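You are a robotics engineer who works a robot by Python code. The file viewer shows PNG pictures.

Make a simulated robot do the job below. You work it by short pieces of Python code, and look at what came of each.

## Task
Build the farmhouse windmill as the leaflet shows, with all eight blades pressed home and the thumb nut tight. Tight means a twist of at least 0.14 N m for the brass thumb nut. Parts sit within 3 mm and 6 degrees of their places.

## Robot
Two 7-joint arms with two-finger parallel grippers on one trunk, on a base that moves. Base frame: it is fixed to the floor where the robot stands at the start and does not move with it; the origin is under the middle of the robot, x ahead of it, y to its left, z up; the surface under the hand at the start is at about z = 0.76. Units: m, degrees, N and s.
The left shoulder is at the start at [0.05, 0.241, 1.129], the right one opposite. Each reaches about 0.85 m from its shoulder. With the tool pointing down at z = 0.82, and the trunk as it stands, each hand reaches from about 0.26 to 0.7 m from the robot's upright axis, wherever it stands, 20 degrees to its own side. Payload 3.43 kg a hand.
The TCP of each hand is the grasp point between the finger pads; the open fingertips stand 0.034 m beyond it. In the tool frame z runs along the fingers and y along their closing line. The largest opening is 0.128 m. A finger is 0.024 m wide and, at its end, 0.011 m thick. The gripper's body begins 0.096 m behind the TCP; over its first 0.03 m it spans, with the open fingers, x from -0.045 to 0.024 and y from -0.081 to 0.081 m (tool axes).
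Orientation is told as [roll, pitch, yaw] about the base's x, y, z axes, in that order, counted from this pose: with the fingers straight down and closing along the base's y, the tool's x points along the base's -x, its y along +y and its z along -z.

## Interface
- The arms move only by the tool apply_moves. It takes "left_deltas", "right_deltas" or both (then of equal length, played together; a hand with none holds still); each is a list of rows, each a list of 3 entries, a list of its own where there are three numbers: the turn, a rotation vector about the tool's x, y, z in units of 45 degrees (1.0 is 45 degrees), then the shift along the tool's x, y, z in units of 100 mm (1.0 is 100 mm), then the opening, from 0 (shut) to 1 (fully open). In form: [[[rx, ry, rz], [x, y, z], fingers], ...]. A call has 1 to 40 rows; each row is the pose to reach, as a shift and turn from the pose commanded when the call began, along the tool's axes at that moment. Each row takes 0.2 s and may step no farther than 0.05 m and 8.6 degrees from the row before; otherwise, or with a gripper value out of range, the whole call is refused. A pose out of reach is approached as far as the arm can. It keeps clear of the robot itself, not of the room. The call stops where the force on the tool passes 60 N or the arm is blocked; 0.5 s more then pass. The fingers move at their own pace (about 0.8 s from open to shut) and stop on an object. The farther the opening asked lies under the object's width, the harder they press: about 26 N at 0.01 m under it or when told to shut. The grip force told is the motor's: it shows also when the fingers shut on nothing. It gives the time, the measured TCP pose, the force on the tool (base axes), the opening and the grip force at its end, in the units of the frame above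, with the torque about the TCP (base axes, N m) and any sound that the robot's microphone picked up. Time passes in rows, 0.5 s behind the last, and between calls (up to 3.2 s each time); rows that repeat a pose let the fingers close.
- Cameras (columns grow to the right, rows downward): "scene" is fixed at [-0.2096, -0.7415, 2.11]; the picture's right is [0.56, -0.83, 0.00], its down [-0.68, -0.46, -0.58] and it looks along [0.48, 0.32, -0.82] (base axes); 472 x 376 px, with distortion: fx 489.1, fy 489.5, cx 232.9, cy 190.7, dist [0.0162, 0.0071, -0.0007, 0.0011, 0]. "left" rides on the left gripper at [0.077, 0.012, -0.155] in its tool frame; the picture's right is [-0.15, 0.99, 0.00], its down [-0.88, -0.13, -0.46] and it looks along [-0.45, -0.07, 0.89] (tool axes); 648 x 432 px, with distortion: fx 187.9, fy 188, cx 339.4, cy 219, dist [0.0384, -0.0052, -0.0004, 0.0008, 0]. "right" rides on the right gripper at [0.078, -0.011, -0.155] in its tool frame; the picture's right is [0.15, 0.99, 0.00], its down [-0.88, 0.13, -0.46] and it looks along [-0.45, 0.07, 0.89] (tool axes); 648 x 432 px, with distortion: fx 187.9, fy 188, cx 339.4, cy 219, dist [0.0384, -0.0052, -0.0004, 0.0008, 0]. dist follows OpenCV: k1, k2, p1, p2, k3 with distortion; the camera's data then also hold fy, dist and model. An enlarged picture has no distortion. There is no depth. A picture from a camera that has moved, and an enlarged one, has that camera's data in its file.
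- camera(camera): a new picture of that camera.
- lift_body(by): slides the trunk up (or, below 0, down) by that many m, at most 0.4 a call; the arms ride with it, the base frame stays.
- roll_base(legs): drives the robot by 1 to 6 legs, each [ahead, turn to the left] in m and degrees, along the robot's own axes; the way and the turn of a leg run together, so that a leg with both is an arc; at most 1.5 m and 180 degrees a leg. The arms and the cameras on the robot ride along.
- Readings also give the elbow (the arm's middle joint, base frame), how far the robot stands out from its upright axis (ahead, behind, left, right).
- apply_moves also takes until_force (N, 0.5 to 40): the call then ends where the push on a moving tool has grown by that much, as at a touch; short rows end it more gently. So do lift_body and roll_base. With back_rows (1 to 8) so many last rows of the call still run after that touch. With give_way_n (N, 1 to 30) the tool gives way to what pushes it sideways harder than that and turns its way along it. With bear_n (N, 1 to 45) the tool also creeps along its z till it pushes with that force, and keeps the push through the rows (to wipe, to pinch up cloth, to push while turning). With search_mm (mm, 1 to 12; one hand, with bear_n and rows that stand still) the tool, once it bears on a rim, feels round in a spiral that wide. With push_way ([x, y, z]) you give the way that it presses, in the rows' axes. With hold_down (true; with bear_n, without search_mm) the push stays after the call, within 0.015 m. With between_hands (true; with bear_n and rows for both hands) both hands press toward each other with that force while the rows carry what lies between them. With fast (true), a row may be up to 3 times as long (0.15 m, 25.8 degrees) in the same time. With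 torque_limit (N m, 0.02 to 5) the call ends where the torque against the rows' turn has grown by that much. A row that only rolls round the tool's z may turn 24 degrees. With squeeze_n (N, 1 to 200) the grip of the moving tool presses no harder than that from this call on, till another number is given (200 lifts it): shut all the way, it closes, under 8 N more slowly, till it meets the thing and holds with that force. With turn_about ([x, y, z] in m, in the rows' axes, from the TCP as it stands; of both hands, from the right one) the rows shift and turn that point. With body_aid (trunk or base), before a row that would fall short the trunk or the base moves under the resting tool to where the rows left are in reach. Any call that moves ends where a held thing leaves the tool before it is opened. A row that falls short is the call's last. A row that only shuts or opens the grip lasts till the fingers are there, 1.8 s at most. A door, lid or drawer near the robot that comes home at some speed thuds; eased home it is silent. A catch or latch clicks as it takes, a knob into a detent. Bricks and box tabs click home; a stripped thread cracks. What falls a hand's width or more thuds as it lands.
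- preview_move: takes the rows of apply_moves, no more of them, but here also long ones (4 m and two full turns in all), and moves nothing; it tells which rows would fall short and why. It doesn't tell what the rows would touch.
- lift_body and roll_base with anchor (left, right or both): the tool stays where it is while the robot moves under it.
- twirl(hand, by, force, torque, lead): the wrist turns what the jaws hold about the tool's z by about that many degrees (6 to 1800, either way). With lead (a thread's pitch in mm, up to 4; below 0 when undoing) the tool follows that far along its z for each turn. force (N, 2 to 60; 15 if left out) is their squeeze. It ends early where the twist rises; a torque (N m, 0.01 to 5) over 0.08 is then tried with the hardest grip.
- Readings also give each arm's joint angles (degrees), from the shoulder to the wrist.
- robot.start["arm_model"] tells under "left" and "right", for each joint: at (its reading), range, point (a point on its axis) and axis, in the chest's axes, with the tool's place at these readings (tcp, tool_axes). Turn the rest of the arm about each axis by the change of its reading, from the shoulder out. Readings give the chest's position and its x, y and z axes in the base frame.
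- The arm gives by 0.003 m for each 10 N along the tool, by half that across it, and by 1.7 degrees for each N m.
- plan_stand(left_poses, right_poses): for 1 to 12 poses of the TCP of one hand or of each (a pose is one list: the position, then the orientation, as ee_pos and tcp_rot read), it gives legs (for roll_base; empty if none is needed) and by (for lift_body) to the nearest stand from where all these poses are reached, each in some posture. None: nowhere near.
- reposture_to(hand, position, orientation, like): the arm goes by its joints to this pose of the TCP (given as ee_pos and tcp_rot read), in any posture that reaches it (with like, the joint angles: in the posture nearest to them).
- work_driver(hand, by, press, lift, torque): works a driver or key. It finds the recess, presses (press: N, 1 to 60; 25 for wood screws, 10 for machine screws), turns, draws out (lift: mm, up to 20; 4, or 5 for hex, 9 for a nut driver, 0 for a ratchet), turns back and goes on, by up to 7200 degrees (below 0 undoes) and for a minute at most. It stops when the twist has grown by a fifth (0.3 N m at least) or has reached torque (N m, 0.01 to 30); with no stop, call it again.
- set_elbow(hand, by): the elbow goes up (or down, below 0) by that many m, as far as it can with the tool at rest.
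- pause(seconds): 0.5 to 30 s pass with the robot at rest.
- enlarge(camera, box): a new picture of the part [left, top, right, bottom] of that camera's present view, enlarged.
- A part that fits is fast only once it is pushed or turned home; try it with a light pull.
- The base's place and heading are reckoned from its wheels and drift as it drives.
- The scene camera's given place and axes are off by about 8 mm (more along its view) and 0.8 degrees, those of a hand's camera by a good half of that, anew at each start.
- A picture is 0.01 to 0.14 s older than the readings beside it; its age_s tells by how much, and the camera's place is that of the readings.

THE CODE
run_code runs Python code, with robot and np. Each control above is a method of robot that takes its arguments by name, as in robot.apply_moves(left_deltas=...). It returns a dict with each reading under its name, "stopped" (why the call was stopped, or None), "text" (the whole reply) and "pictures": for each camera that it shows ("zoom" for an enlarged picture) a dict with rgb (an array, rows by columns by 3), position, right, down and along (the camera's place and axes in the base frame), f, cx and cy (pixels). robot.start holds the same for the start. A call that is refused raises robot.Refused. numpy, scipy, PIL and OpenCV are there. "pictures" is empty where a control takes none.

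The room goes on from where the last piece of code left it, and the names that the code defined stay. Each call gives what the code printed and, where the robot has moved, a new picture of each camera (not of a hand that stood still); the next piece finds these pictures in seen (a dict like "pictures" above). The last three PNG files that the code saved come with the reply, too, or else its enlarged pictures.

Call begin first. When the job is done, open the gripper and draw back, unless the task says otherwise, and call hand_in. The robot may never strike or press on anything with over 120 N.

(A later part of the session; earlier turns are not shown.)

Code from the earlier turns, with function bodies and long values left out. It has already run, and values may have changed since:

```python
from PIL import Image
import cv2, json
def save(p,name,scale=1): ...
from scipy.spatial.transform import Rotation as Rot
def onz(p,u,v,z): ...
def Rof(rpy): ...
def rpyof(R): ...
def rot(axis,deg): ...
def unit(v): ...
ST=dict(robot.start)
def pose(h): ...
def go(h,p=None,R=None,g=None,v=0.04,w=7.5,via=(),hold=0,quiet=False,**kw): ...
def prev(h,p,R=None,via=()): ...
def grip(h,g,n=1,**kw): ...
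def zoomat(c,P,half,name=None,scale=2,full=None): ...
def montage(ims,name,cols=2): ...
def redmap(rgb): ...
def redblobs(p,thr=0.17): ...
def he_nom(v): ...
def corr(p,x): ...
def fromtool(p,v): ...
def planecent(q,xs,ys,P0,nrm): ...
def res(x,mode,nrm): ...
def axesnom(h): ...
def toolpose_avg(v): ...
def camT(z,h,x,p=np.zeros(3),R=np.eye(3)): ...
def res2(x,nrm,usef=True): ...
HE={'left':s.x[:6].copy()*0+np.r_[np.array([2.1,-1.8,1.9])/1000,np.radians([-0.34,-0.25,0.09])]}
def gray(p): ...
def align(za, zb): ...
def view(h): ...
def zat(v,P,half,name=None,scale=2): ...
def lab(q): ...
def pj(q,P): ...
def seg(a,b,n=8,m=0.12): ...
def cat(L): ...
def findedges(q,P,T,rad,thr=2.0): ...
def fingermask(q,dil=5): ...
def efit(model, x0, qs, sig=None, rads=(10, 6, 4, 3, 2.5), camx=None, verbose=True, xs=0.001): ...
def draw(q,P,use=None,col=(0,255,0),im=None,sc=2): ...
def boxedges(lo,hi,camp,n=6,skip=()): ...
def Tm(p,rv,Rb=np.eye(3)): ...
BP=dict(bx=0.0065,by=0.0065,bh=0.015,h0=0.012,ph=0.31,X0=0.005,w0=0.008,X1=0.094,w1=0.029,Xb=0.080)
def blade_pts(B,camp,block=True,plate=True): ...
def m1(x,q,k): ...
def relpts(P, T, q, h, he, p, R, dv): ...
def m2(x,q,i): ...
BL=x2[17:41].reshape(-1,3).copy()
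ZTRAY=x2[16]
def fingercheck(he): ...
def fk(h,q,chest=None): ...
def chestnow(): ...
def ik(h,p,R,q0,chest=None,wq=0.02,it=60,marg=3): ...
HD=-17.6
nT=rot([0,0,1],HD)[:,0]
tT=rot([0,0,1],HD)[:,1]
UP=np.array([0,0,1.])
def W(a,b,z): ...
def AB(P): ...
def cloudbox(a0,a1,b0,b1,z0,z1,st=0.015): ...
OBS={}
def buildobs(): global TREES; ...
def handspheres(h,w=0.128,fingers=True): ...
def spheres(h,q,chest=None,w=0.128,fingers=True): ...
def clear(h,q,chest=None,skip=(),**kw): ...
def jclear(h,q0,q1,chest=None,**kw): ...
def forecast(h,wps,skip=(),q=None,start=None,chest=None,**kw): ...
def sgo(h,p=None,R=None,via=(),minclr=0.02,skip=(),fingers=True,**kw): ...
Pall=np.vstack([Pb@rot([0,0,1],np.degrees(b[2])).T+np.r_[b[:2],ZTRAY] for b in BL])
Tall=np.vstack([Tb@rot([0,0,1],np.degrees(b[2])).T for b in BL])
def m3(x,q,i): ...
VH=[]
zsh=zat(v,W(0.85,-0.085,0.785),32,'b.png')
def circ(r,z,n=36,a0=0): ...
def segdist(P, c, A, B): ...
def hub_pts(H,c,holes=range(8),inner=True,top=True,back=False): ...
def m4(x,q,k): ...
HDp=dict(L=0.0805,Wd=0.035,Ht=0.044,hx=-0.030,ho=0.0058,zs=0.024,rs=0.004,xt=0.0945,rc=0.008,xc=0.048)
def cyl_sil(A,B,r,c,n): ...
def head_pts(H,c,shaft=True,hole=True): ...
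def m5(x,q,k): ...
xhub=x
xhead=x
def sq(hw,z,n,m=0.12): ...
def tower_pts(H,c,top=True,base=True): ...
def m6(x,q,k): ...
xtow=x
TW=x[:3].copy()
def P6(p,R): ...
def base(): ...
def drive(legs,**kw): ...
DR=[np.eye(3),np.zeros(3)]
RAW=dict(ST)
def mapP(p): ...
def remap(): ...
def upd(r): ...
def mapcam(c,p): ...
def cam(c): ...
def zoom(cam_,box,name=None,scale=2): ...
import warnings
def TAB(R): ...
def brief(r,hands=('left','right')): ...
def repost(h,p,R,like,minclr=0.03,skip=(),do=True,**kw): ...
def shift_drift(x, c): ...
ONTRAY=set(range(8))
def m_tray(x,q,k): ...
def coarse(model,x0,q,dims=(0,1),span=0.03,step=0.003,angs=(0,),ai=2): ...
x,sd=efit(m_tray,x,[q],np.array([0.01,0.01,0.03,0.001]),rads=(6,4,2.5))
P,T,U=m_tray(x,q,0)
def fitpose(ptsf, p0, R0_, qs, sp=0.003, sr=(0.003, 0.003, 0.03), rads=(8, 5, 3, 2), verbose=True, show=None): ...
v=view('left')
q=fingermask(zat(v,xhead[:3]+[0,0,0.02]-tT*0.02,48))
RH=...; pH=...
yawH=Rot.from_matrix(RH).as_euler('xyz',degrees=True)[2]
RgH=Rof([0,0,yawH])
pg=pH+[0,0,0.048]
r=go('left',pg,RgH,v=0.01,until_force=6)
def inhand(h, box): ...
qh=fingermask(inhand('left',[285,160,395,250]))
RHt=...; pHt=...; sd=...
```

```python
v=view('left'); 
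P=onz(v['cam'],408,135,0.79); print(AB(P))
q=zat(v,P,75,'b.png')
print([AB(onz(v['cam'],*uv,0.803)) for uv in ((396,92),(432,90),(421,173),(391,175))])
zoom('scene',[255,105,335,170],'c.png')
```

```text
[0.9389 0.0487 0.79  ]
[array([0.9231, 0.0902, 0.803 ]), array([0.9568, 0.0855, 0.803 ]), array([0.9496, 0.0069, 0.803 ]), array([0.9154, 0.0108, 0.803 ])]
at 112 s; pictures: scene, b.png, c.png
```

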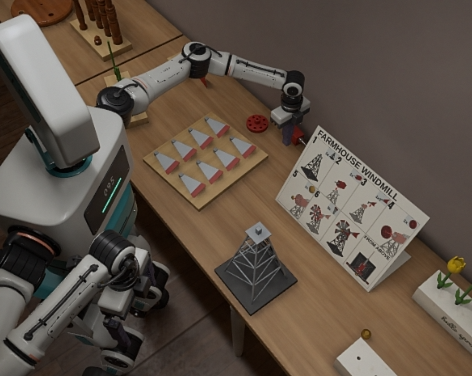

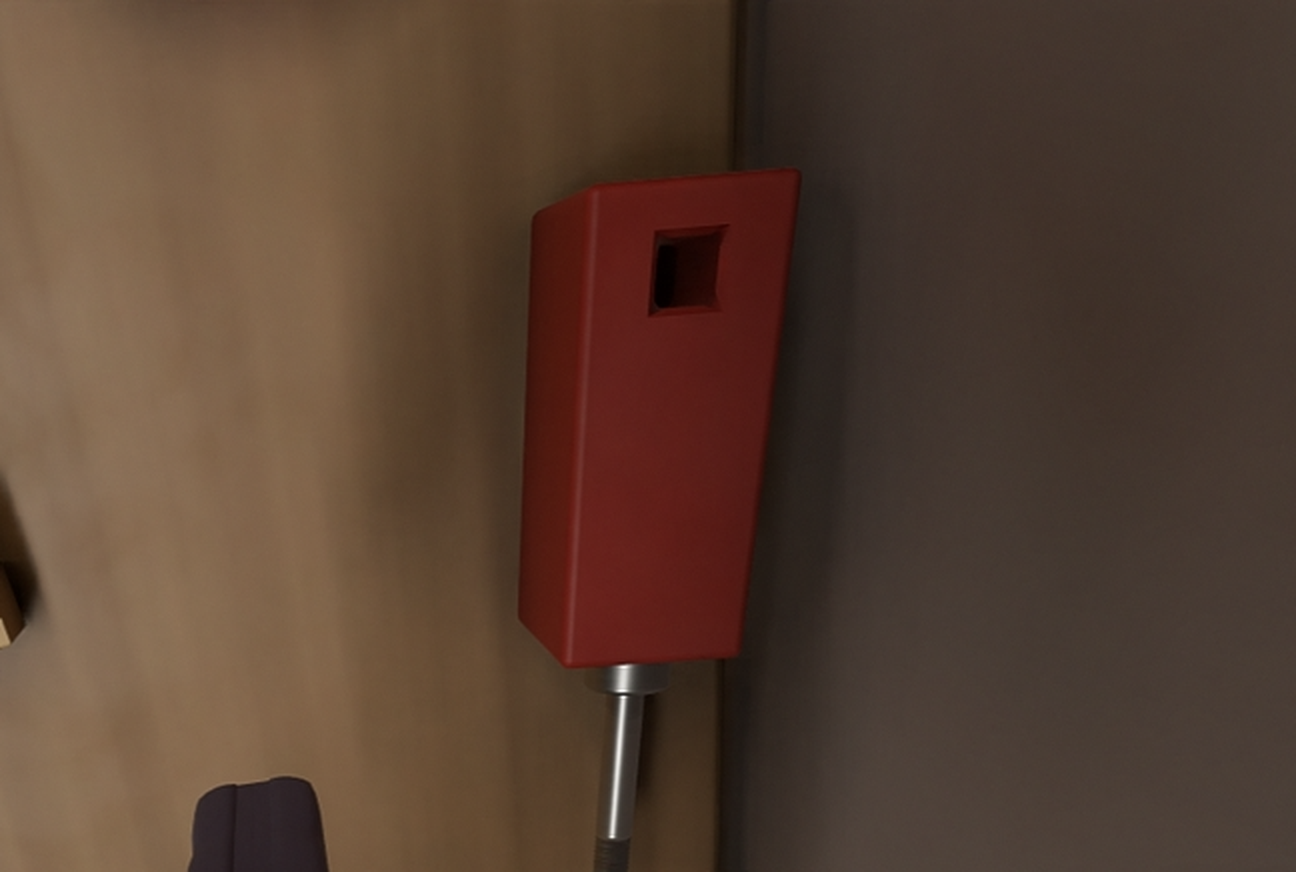

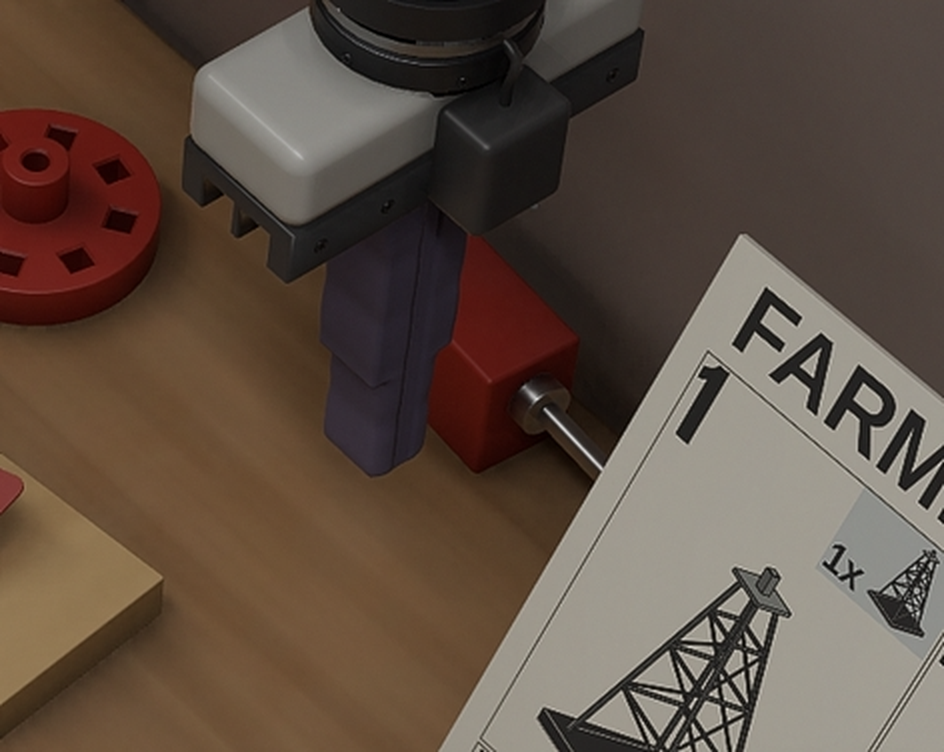

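```python
pH,RH,sd=fitpose(lambda c:head_pts(HDp,c),W(0.9362,0.0485,0.7596),rot([0,0,1],HD-95),[q],sp=np.array([0.003,0.003,0.0005]),rads=(12,8,5,3,2))
print(AB(pH),Rot.from_matrix(RH).as_euler('xyz',degrees=True))
yawH=Rot.from_matrix(RH).as_euler('xyz',degrees=True)[2]; RH=rot([0,0,1],yawH)
Rg=Rof([0,-42,yawH+90]); d=Rg[:,2]
pg=pH+RH@[0,0,0.028]-d*(0.0115+0.034)
print(AB(pg),AB(d))
go('left',pose('left')[0]+[0,0,0.05]-nT*0.04,quiet=True)
grip('left',0.88)
sgo('left',pg-d*0.06,Rg,minclr=0.012,hold=2)
v=view('left'); q=fingermask(zat(v,pH+[0,0,0.02]+RH[:,0]*0.015,55))
pH2,RH2,sd=fitpose(lambda c:head_pts(HDp,c),pH,RH,[q],sp=np.array([0.003,0.003,0.0005]),rads=(8,5,3,2),show='a.png')
print(AB(pH2),Rot.from_matrix(RH2).as_euler('xyz',degrees=True))
```

```text
fit ['110/110 med0.37 in97']
[0.9366 0.0477 0.7595] [  -0.1118   -0.0383 -113.2923]
[0.9063 0.0507 0.8213] [ 0.6658 -0.0664 -0.7431]
t=113.7 stopped=None
 left abz=[ 0.8105 -0.0061  0.9171] rot=[   0.1   -0.2 -108.8] Fabz=[ 0.8  1.3 -0.3] M=[ 0.02 -0.    0.01] w=0.1131 g=0.0 q=[ 78  77 -84  80  88 -83 -34]
t=117.1 stopped=None
 left abz=[0.8657 0.0555 0.8663] rot=[  0.3 -41.8 -23.7] Fabz=[ 0.5 -0.4  0.4] M=[-0.02  0.04  0.01] w=0.1131 g=0.1 q=[ 61  91 -93 103  32 -51  94]
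  forecast (0.058, 'wall', 45) now (0.062, 'wall', 45)
fit ['110/110 med0.18 in107']
[0.9366 0.047  0.7596] [   0.2016   -0.07   -113.4006]
at 118 s; pictures: scene, left, a.png
```

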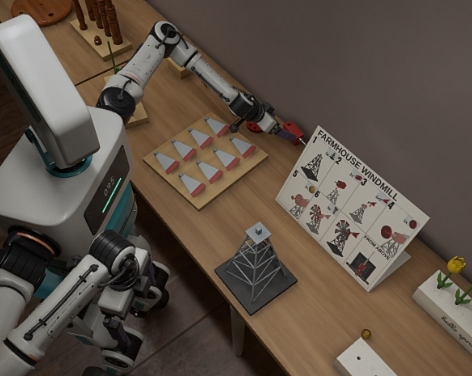

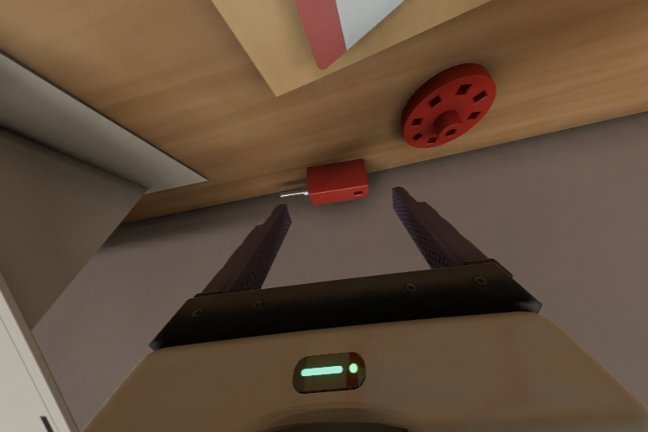

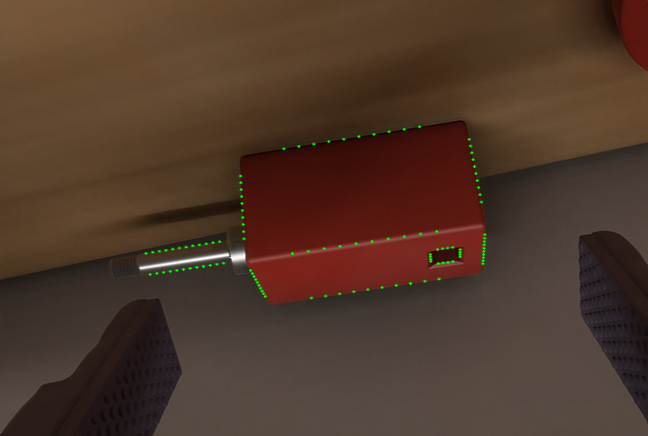

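```python
pg=pH2+RH@[0,0,0.028]-d*(0.0115+0.034)
r=go('left',pg,Rg,v=0.01,until_force=4)
v=view('left'); q=fingermask(zat(v,pH+[0,0,0.02],60))
pH3,RH3,sd=fitpose(lambda c:head_pts(HDp,c),pH2,RH,[q],sp=np.array([0.003,0.003,0.0005]),rads=(8,5,3,2),show='a.png')
print(AB(pH3))
assert np.linalg.norm(pH3-pH2)<0.003 and not r['stopped']
grip('left',0.0,2)
```

```text
t=120.5 stopped=None
 left abz=[0.9076 0.049  0.8196] rot=[ -0.5 -41.8 -23. ] Fabz=[ 0.  -0.4  0.2] M=[0.01 0.   0.03] w=0.1131 g=0.0 q=[ 58  82 -94  88  31 -42  95]
fit ['92/110 med0.28 in77']
[0.937  0.0464 0.76  ]
t=122.4 stopped=None
 left abz=[0.9076 0.0494 0.8198] rot=[ -0.5 -42.  -22.9] Fabz=[-1.2  0.4  0.2] M=[ 0.   -0.01  0.01] w=0.0814 g=25.8 q=[ 58  82 -94  88  31 -42  95]
at 122 s; pictures: scene, left, a.png
```

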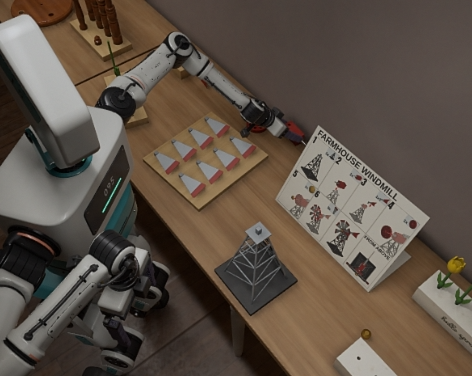

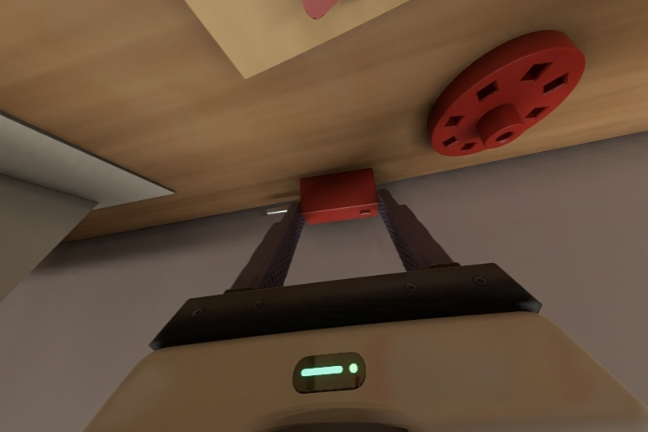

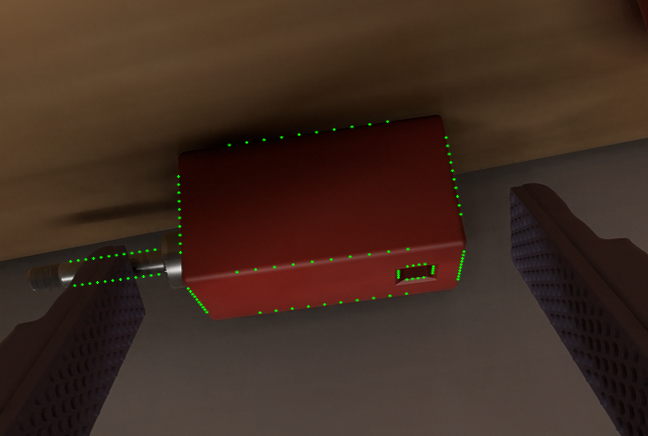

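```python
p0,Rg0=pose('left'); sh=W(0.848,0.025,0)-np.r_[pH3[:2],0]
r=go('left',p0+sh+[0,0,0.005],via=[(p0+[0,0,0.005]-nT*0.004,None)],v=0.012)
r=go('left',pose('left')[0]-[0,0,0.008],v=0.002,until_force=2.5)
grip('left',0.88,2)
go('left',pose('left')[0]-d*0.05+[0,0,0.02],v=0.02,quiet=True)
sgo('left',W(0.848,0.025,0.89),Rof([0,0,yawH]),g=0.55,minclr=0.012,hold=2)
v=view('left'); q=fingermask(zat(v,W(0.848,0.01,0.78),52))
pH,RH,sd=fitpose(lambda c:head_pts(HDp,c),W(0.848,0.025,0.7596),RH,[q],sp=np.array([0.003,0.003,0.0005]),rads=(14,8,5,3,2),show='a.png')
print(AB(pH),Rot.from_matrix(RH).as_euler('xyz',degrees=True))
```

```text
t=124.7 stopped=None
 left abz=[0.818  0.0275 0.8258] rot=[ -0.4 -41.9 -22.9] Fabz=[-0.6  0.8 -2.1] M=[0.05 0.06 0.04] w=0.0814 g=25.8 q=[ 55  85 -93 108  22 -56 107]
t=126.2 stopped=stopped in row 4 (left hand): the force on the tool changed by as much as was asked; the commanded pose now lies on the row's line, as far along as the tool got
 left abz=[0.8189 0.0263 0.8206] rot=[ -0.5 -42.1 -22.9] Fabz=[-1.  -0.5 -0.5] M=[ 0.   -0.04  0.  ] w=0.0814 g=26.0 q=[ 54  84 -93 107  21 -56 108]
  | stopped in row 4 (left hand): the force on the tool changed by as much as was asked; the commanded pose now lies on the row's line, as far along as the tool got
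t=127.1 stopped=None
 left abz=[0.8189 0.0263 0.8206] rot=[ -0.5 -42.1 -22.9] Fabz=[ 0.8  0.1 -0.2] M=[-0.01 -0.01 -0.01] w=0.1126 g=0.1 q=[ 54  84 -93 107  21 -56 108]
t=131.8 stopped=None
 left abz=[0.8497 0.023  0.8876] rot=[  -0.1    0.3 -113.5] Fabz=[0.8 0.  0.6] M=[ 0.01 -0.05 -0.02] w=0.0705 g=0.1 q=[ 65  74 -73  68  87 -81 -49]
  forecast (0.028, 'wall', 24) now (0.026, 'wall', 24)
fit ['110/110 med0.33 in95']
[0.8469 0.0239 0.7598] [   0.0639    0.1393 -113.477 ]
at 132 s; pictures: scene, left, a.png
```

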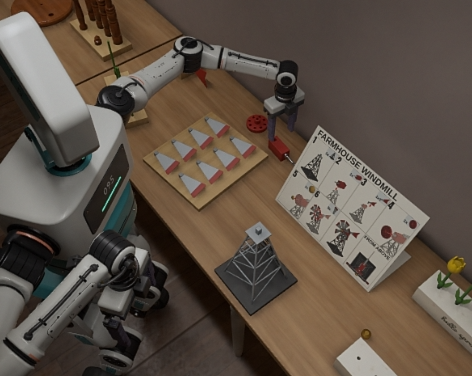

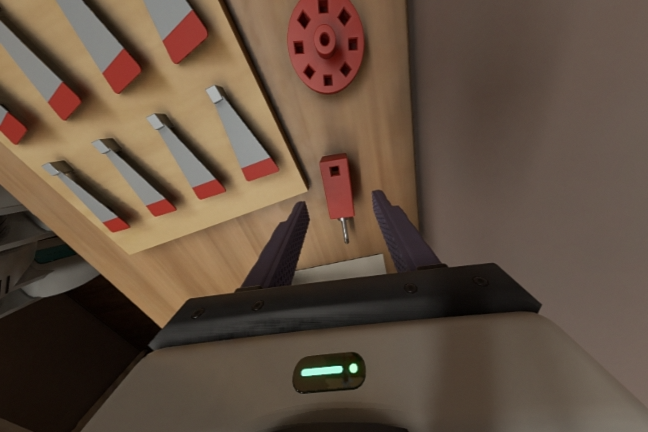

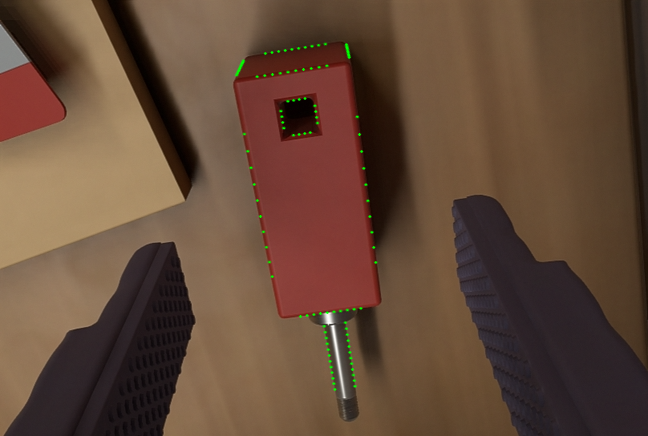

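```python
qhub_top=zat(v,xhub[:3],52)
yawH=Rot.from_matrix(RH).as_euler('xyz',degrees=True)[2]; RH=rot([0,0,1],yawH); RgH=Rof([0,0,yawH])
pg=pH+[0,0,0.054]
def checkhead():
    v=view('left'); q=fingermask(zat(v,pH+[0,0,0.02]+RH[:,0]*0.01,58))
    p,R,sd=fitpose(lambda c:head_pts(HDp,c),pH,RH,[q],sp=np.array([0.003,0.003,0.0005]),rads=(8,5,3,2),show='a.png'); print(AB(p),sd[:3]); 
    assert np.linalg.norm(p-pH)<0.003 and sd[0]<0.001
    return p
go('left',pg+[0,0,0.033],RgH,g=0.42,v=0.012,quiet=True); checkhead()
r=go('left',pg,RgH,v=0.008,until_force=4); assert not r['stopped']
checkhead()
grip('left',0.0,2)
assert ST['left_gripper_width']>0.03
go('left',pose('left')[0]+[0,0,0.06],v=0.015,hold=3)
```

```text
fit ['110/110 med0.31 in95']
[0.8463 0.0243 0.7598] [0.0001 0.0001 0.0002]
t=136.1 stopped=None
 left abz=[0.848  0.0236 0.814 ] rot=[   0.5   -0.1 -113.4] Fabz=[0.2 0.7 0. ] M=[0.02 0.04 0.01] w=0.0536 g=0.1 q=[ 57  70 -75  62  87 -71 -50]
fit ['110/110 med0.30 in95']
[0.8465 0.0249 0.7604] [0.0001 0.0001 0.0002]
t=137.8 stopped=None
 left abz=[0.8482 0.0237 0.814 ] rot=[   0.5   -0.1 -113.4] Fabz=[ 0.1  0.4 -0.9] M=[ 0.02 -0.    0.01] w=0.0355 g=26.1 q=[ 57  70 -74  62  88 -71 -50]
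t=139.3 stopped=None
 left abz=[0.8476 0.0248 0.8737] rot=[   0.5   -0.1 -113.4] Fabz=[ 0.5  0.  -1.4] M=[ 0.01  0.01 -0.01] w=0.0355 g=25.9 q=[ 62  74 -72  68  86 -79 -48]
at 139 s; pictures: scene, left, a.png
```

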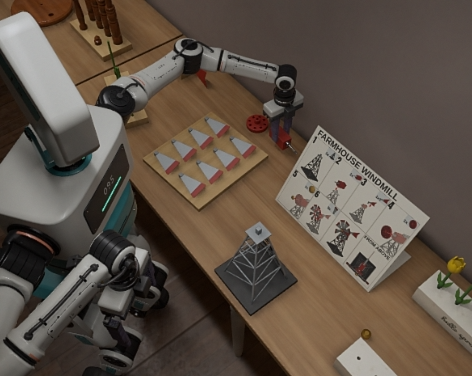

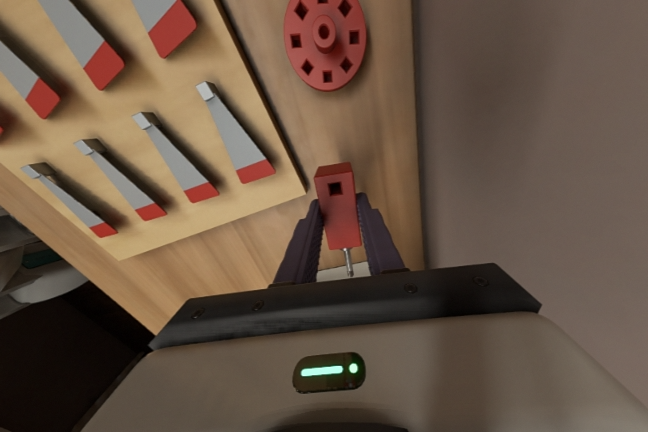

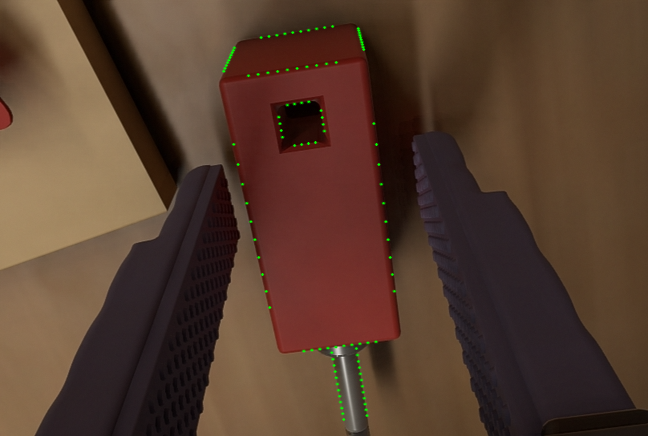

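```python
def Rzx(z,x):
    z=unit(z); x=np.array(x,float); x=unit(x-z*(x@z)); return np.c_[x,np.cross(z,x),z]
def inhand(h,box):
    z=zoom(h,box); return camT(z,h,HE[h])
yawT=np.degrees(xtow[3]); RT=rot([0,0,1],yawT); nW=RT[:,0]; tW=RT[:,1]
Rplace=Rof([0,0,yawT-180])
p0,_=pose('left')
sgo('left',W(0.62,-0.06,1.12),Rof([0,0,-150]),via=[(W(0.78,0.04,0.98),None)],minclr=0.012,v=0.03,quiet=True)
sgo('left',TW+[0,0,0.054+0.06],Rplace,via=[(W(0.55,-0.17,1.15),Rof([0,0,-175]))],v=0.025,hold=2)
qh=fingermask(inhand('left',[275,150,405,270]))
Rht0=Rof([0,0,0]).T
pHt,RHt,sd=fitpose(lambda c:head_pts(HDp,c),np.array([0,0,0.054]),Rht0,[qh],sp=np.array([0.002,0.001,0.001]),sr=(0.01,0.02,0.01),show='a.png')
print(pHt*1000,np.degrees(Rot.from_matrix(Rht0.T@RHt).as_rotvec()),sd)
Rl=Rzx(W(0.85,0.5,0.0),[0,0,-1]); pl=W(0.36,-0.365,1.04)
repost('right',pl-Rl[:,2]*0.08,Rl,[40,40,-30,110,0,-40,0],do=False)
print(forecast('right',[(pl-Rl[:,2]*0.08,Rl)])); prev('right',pl-Rl[:,2]*0.08,Rl);
```

```text
t=145.5 stopped=None
 left abz=[ 0.4711 -0.2977  1.1348] rot=[  0.3   0.1 161.6] Fabz=[ 0.8 -0.5 -2.3] M=[ 0.01 -0.03  0.01] w=0.0355 g=25.7 q=[ 108   24  -87   85  106 -102  -64]
  forecast (0.057, 'tower', 45) now (0.058, 'tower', 44)
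fit ['91/110 med0.12 in84']
[ 1.9412 -0.3529 51.6606] [-0.6369  0.5409  0.0187] [0.0001 0.0001 0.0002 0.0033 0.0019 0.0007]
repost q [ 52.  60. -70.  96. -10.  51.  75.] err 0.0000 clear (0.138, 'tower', 45)
((0.146, 'tower', 44), np.float64(0.024297556278454605), array([  45.8593,   58.4917,  -62.2819,   96.1541,  163.5   ,  -51.5343, -101.1896]))
every row is in reach
at 145 s; pictures: scene, left, a.png
```

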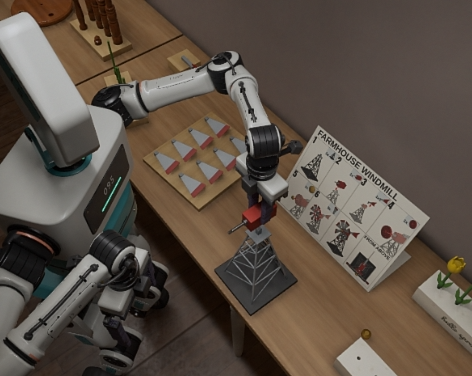

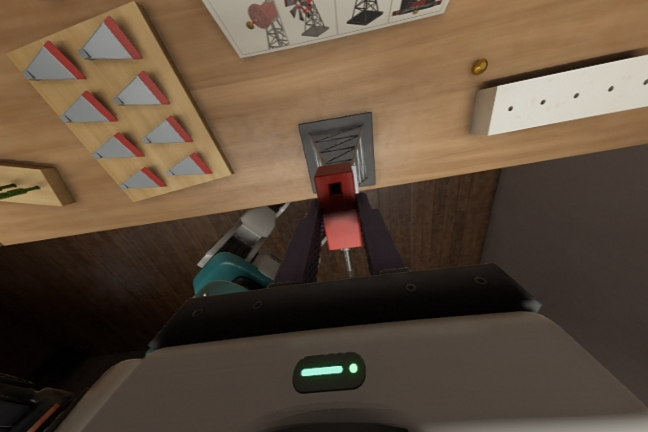

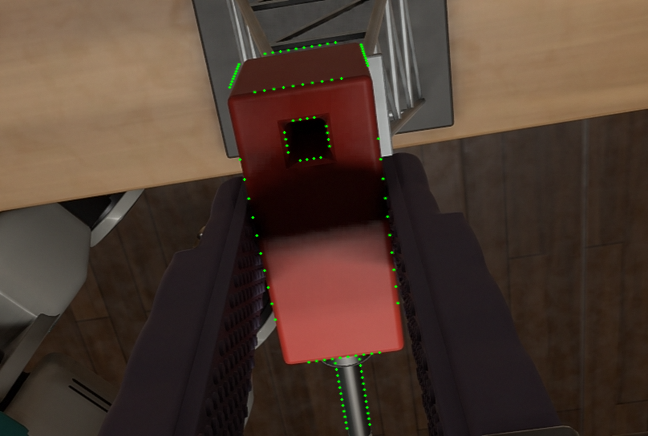

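```python
repost('right',pl-Rl[:,2]*0.08,Rl,[52,60,-70,96,-10,51,75])
sgo('right',pl-Rl[:,2]*0.02,Rl,hold=2)
v=view('right'); q=zat(v,TW+[0,0,0.045],42,'a.png')
```

```text
repost q [ 52.  60. -70.  96. -10.  51.  75.] err 0.0000 clear (0.139, 'tower', 45)
t=149.3 stopped=None
 right abz=[ 0.2907 -0.406   1.0401] rot=[ 113.7  -89.8 -100.6] Fabz=[ 0.8 -0.3 -0.2] M=[ 0.    0.   -0.01] w=0.1282 g=0.1 q=[ 52  60 -70  96 -10  51  75]
t=150.2 stopped=None
 right abz=[ 0.3448 -0.3756  1.0386] rot=[-72.3 -89.4  85.1] Fabz=[ 0.5  0.5 -0.2] M=[-0.01  0.05 -0.01] w=0.1282 g=0.0 q=[ 54  52 -72  97 -13  42  77]
  forecast (0.096, 'tower', 44) now (0.096, 'tower', 44)
at 151 s; pictures: scene, right, a.png
```

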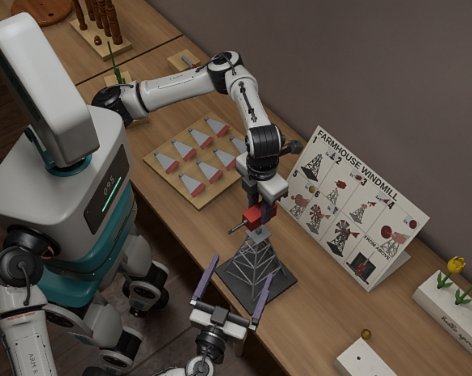

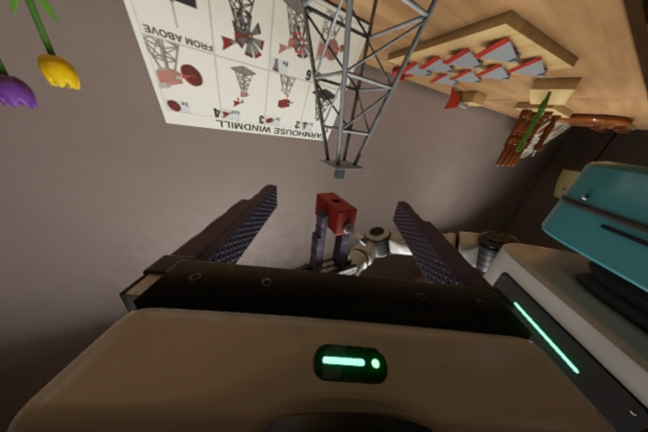

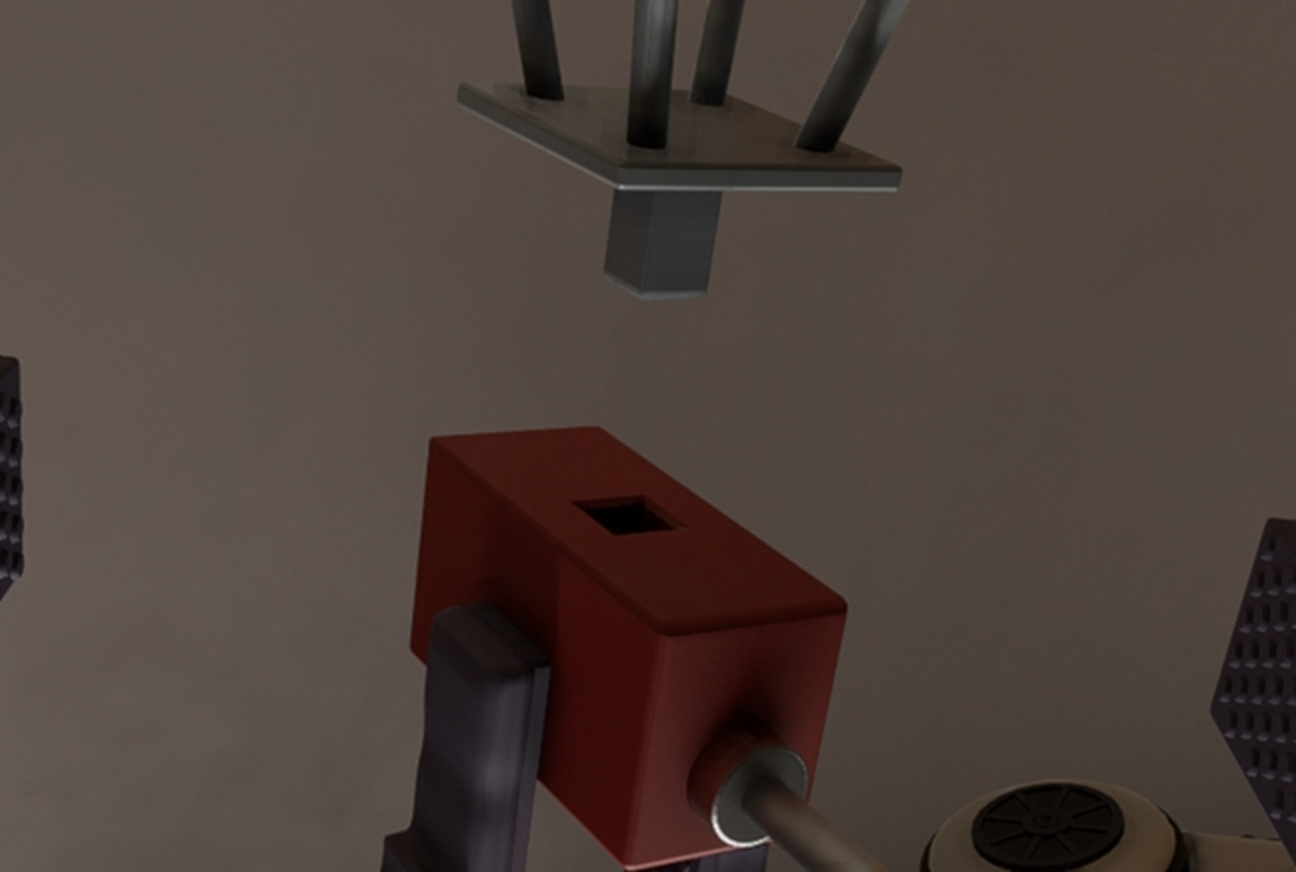

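```python
def rbox(lo,hi,r,c,n=8,m=0.12,crease=False,skip=()):
    # outline of a box with rounded edges, as seen from c
    lo=np.array(lo,float);hi=np.array(hi,float); Ps=[];Ts=[];U=[]; cc=[lo+r,hi-r]
    for ax in range(3):
        b,d=[i for i in range(3) if i!=ax]
        for sb in (0,1):
            for sd in (0,1):
                a=np.zeros(3);a[b]=cc[sb][b];a[d]=cc[sd][d];a[ax]=lo[ax];e=a.copy();e[ax]=hi[ax]
                P,T=seg(a,e,n,m); w=c-a; w[ax]=0; w=w/np.linalg.norm(w); o=np.zeros(3); o[b]=2*sb-1; o[d]=2*sd-1
                f=np.cross(T[0],w); f=f*np.sign(f@o+1e-12)
                vb_=w[b]*o[b]; vd_=w[d]*o[d]; sil=vb_*vd_<0
                if not sil: f=o/np.sqrt(2)
                u=sil or (crease and vb_>0.2 and vd_>0.2)
                if (b,sb) in skip or (d,sd) in skip: u=False
                Ps.append(P+r*f);Ts.append(T);U+=[u]*n
    return np.vstack(Ps),np.vstack(Ts),np.array(U)
def sqhole(cx,z,up,ho,hi,dc,c,n=3,cy=0.):
    # chamfered square hole in a face at height z that looks along up (+1 or -1)
    Ps=[];Ts=[];U=[]; d=unit(c-[cx,cy,z]); dz=d[2]*up
    for (sx,sy,ex_,ey_) in ((1,1,-1,1),(-1,1,-1,-1),(-1,-1,1,-1),(1,-1,1,1)):
        nr=np.array([sx+ex_,sy+ey_,0])/2; hidden=d@nr>dz*(ho-hi)/dc*0.75
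        P,T=seg([cx+sx*ho,cy+sy*ho,z],[cx+ex_*ho,cy+ey_*ho,z],n,0.3); Ps.append(P);Ts.append(T);U+=[dz>0.1 and hidden]*n
        P,T=seg([cx+sx*hi,cy+sy*hi,z-up*dc],[cx+ex_*hi,cy+ey_*hi,z-up*dc],n,0.35); Ps.append(P);Ts.append(T);U+=[dz>0.1 and (d@nr<dz*(ho-hi)/dc*0.5)]*n
    return np.vstack(Ps),np.vstack(Ts),np.array(U)
def cat3(L): return tuple(np.concatenate([l[i] for l in L]) for i in range(3))
H2=dict(L=0.082,Wd=0.036,Ht=0.044,r=0.0015,hx=-0.027,sx=0.0,zs=0.028)
def head2(H,c,shaft=True,top=True,sock=True):
    A=rbox([-H['L']/2,-H['Wd']/2,0],[H['L']/2,H['Wd']/2,H['Ht']],H['r'],c,n=10)
    B=sqhole(H['hx'],H['Ht'],1,0.0068,0.0053,0.0015,c,4); B=(B[0],B[1],B[2]&top)
    C=sqhole(H['sx'],0,-1,0.0078,0.0063,0.0015,c,4); C=(C[0],C[1],C[2]&sock)
    Ps,Ts=cyl_sil(np.array([0.053,0,H['zs']]),np.array([0.083,0,H['zs']]),0.004,c,10)
    return cat3([A,B,C,(Ps,Ts,np.full(20,shaft))])
def tower2(c,top=True,base=True,peg=True,zb=-0.26):
    A=rbox([-0.025,-0.025,-0.003],[0.025,0.025,0],0.0006,c,n=8); A=(A[0],A[1],A[2]&top&(segdist(A[0],c,np.zeros(3),np.array([0,0,0.02]))>0.009))
    B=rbox([-0.006,-0.006,0],[0.006,0.006,0.019],0.0003,c,n=4,m=0.3,crease=True,skip=[(2,0),(2,1)]); B=(B[0],B[1],B[2]&peg&((c[2]>0)|(B[0][:,2]>0.009)))
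    C=rbox([-0.09,-0.09,zb],[0.09,0.09,zb+0.014],0.002,c,n=12,m=0.06); C=(C[0],C[1],C[2]&base&(segdist(C[0],c,np.array([0,0,-0.2]),np.array([0,0,0.]))>0.045))
    return cat3([A,B,C])
def occl(P,c,p,R,lo,hi):
    # which sight lines P->c pass through the box
    a=(P-p)@R; b=(c-p)@R; d=b-a; d[np.abs(d)<1e-9]=1e-9
    t1=(np.array(lo)-a)/d; t2=(np.array(hi)-a)/d
    tn=np.minimum(t1,t2).max(1); tf=np.maximum(t1,t2).min(1); return (tn<tf)&(tf>0)&(tn<1)
def fingerboxes(p,R,w,g=0.001):
    L=[]
    for s_ in (-1,1):
        y0,y1=sorted((s_*(w/2-g),s_*(w/2+0.011+g))); L.append((p,R,[-0.012-g,y0,-0.012],[0.012+g,y1,0.034+g]))
        y0,y1=sorted((s_*(w/2-g),s_*(w/2+0.021+g))); L.append((p,R,[-0.013-g,y0,-0.10],[0.013+g,y1,-0.009]))
    L.append((p,R,[-0.045,-0.081,-0.14],[0.024,0.081,-0.096])); return L
def handocc(P,c,h,pr=None,w=None):
    p,R=pose(h) if pr is None else pr; w=ST[h+'_gripper_width'] if w is None else w
    o=np.zeros(len(P),bool)
    for b in fingerboxes(p,R,w): o|=occl(P,c,*b)
    return o
def pair_head():
    vr=view('right'); vl=view('left'); pL,RL=vl['pa'],vl['Ra']
    p_h=pL+RL@pHt; R_h=RL@RHt
    qs=[zat(vr,(TW+p_h)/2+[0,0,0.015],42),zat(vl,p_h+[0,0,0.03],60),zat(vl,TW-[0,0,0.22],50)]
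    def m(x,q,k):
        pt=TW+x[:3]; Rt=rot([0,0,1],yawT+np.degrees(x[3])); ph=p_h+x[4:7]; Rh=R_h@Rot.from_rotvec(x[7:10]).as_matrix()
        c=q['position']; H=dict(H2); H['sx']=x[16]
        A=tower2(Rt.T@(c-pt),base=k>0,peg=k==0,top=k<2); B=head2(H,Rh.T@(c-ph))
        PA=A[0]@Rt.T+pt; PB=B[0]@Rh.T+ph
        UA=A[2]&~occl(PA,c,ph,Rh,[-0.042,-0.019,-0.001],[0.042,0.019,0.045])
        P=np.vstack([PA,PB]); T=np.vstack([A[1]@Rt.T,B[1]@Rh.T]); U=np.r_[UA,B[2]&(k<2)]&~handocc(P,c,'left')&~handocc(P,c,'right')
        if k==0: P=(P-c)@Rot.from_rotvec(x[13:16]).as_matrix().T+c+x[10:13]
        return P,T,U
    x,sd=efit(m,np.zeros(17),qs,np.r_[0.003,0.003,0.001,0.01,[0.003]*3,[0.02]*3,[0.0008]*3,[0.002]*3,0.002],rads=(12,8,5,3,2))
    montage([draw(q,m(x,q,k)[0],m(x,q,k)[2],sc=1) for k,q in enumerate(qs)],'a.png')
    pt=TW+x[:3]; Rt=rot([0,0,1],yawT+np.degrees(x[3])); ph=p_h+x[4:7]; Rh=R_h@Rot.from_rotvec(x[7:10]).as_matrix()
    print('x',x*1000,'\nsd',sd*1000)
    rel=Rt.T@(ph-pt); rr=Rot.from_matrix(Rh@(Rt@rot([0,0,1],180)).T).as_rotvec()
    print('head rel tower mm',rel*1000,'rot',np.degrees(Rt.T@rr),'in tool',RL.T@(ph-pL)*1000)
    return pt,Rt,ph,Rh,pL,RL
pt,Rt,ph,Rh,pL,RL=pair_head()
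```

```text
fit ['125/141 med0.36 in116', '107/134 med0.36 in88', '34/34 med0.80 in22']
x [ 3.474  -1.8834  0.5768  4.617  -1.4268 -0.6604 -2.4328 14.9616 10.357  20.0236  1.0754  1.0311 -0.0784  0.5967  1.2078 -0.2287  1.0501] 
sd [0.1298 0.0704 0.2043 2.1054 0.0862 0.1067 0.1808 2.9969 2.2194 1.0029 0.3387 0.4746 0.4721 1.2513 1.2972 1.4514 0.3454]
head rel tower mm [ 0.1586  1.2855 60.9998] rot [-0.5002 -1.222   1.3708] in tool [ 0.7911  0.7111 54.0969]
at 152 s; pictures: scene, a.png
```

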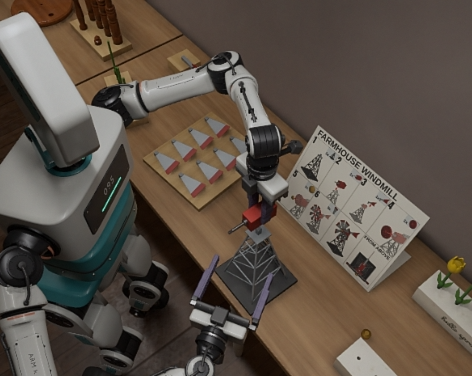

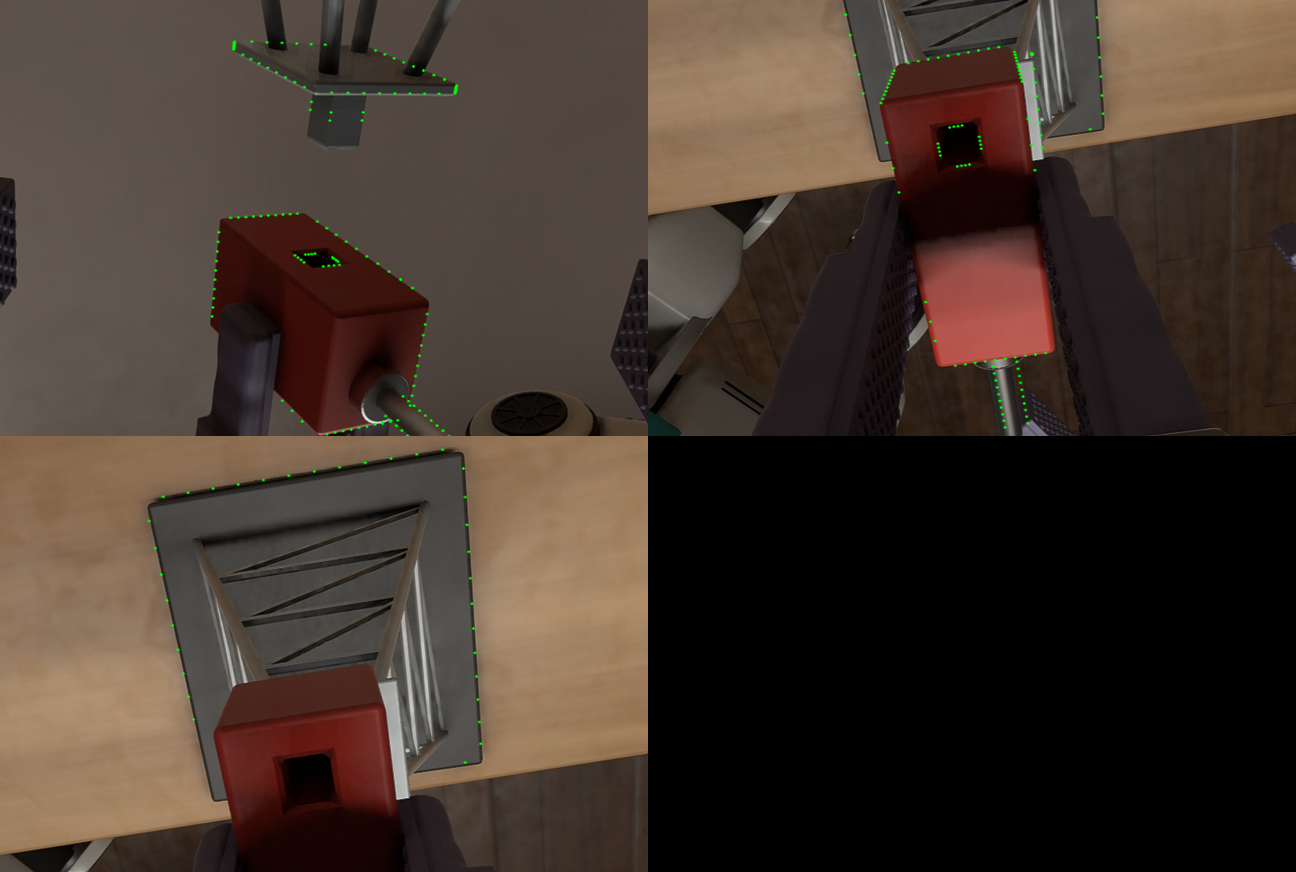

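```python
vr=view('right'); vl=view('left')
qs=[VH[0][1],VH[1][1],VH[2][1],zsh,zat(vr,ph+[0,0,0.02]-nW*0.02,40),zat(vl,ph+[0,0,0.03],60)]
h2k=list(H2); cam_i=[0,1,2,1,3,4]
def m7(x,q,k):
    H=dict(zip(h2k,x[:7])); c=q['position']
    if k<4: p=xhead[:3]+x[7:10]; R=rot([0,0,1],np.degrees(xhead[3]+x[10]))
    else: p=ph+x[11:14]; R=Rh@Rot.from_rotvec(x[14:17]).as_matrix()
    P,T,U=head2(H,R.T@(c-p)); P=P@R.T+p
    if k>=4: U=U&~handocc(P,c,'left')
    j=17+6*cam_i[k]
    return (P-c)@Rot.from_rotvec(x[j+3:j+6]).as_matrix().T+c+x[j:j+3],T@R.T,U
x0=np.r_[[H2[k] for k in h2k],np.zeros(40)]; sig=np.r_[0.001,0.0002,0.001,0.0005,0.001,0.002,0.001,[0.002]*3,0.02,[0.002]*3,[0.02]*3,([0.0006]*3+[0.0015]*3)*5]
x,sd=efit(m7,x0,qs,sig,rads=(8,5,3,2))
print({k:round(float(a)*1000,2) for k,a in zip(h2k,x[:7])},sd[:7]*1000,x[7:]*1000)
Rh2=Rh@Rot.from_rotvec(x[14:17]).as_matrix(); print('in hand rot',np.degrees(Rot.from_matrix(Rht0.T@vl['Ra'].T@Rh2).as_rotvec()))
Image.fromarray(draw(qs[5],m7(x,qs[5],5)[0],m7(x,qs[5],5)[2])).save('a.png')
Image.fromarray(draw(qs[4],m7(x,qs[4],4)[0],m7(x,qs[4],4)[2])).save('b.png')
```

```text
fit ['88/96 med0.11 in88', '91/96 med0.18 in73', '73/96 med0.15 in64', '38/96 med0.32 in38', '87/89 med0.25 in84', '86/86 med0.18 in83']
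{'L': 82.25, 'Wd': 35.78, 'Ht': 44.78, 'r': 2.33, 'hx': -27.18, 'sx': 1.26, 'zs': 28.87} [0.1476 0.1057 0.1418 0.165  0.0722 0.3105 0.1309] [  0.1885  -0.2226  -0.9159  -3.7584   1.4531   1.0084   0.2135  -8.302   -5.2367 -21.281    0.2315  -0.042   -0.006    0.3811  -0.3893  -0.157
   0.3738  -0.036   -0.2849   0.1786   0.1785   0.3687  -0.5882   0.0586   0.2094   0.0753   1.2445  -0.164    0.7564   0.3697  -0.0364  -0.3674
   0.9109   0.3177  -0.6238  -0.285    0.0542  -0.2262   0.579    0.1227]
in hand rot [-0.2567  0.837  -0.0532]
at 153 s; pictures: scene, a.png, b.png
```

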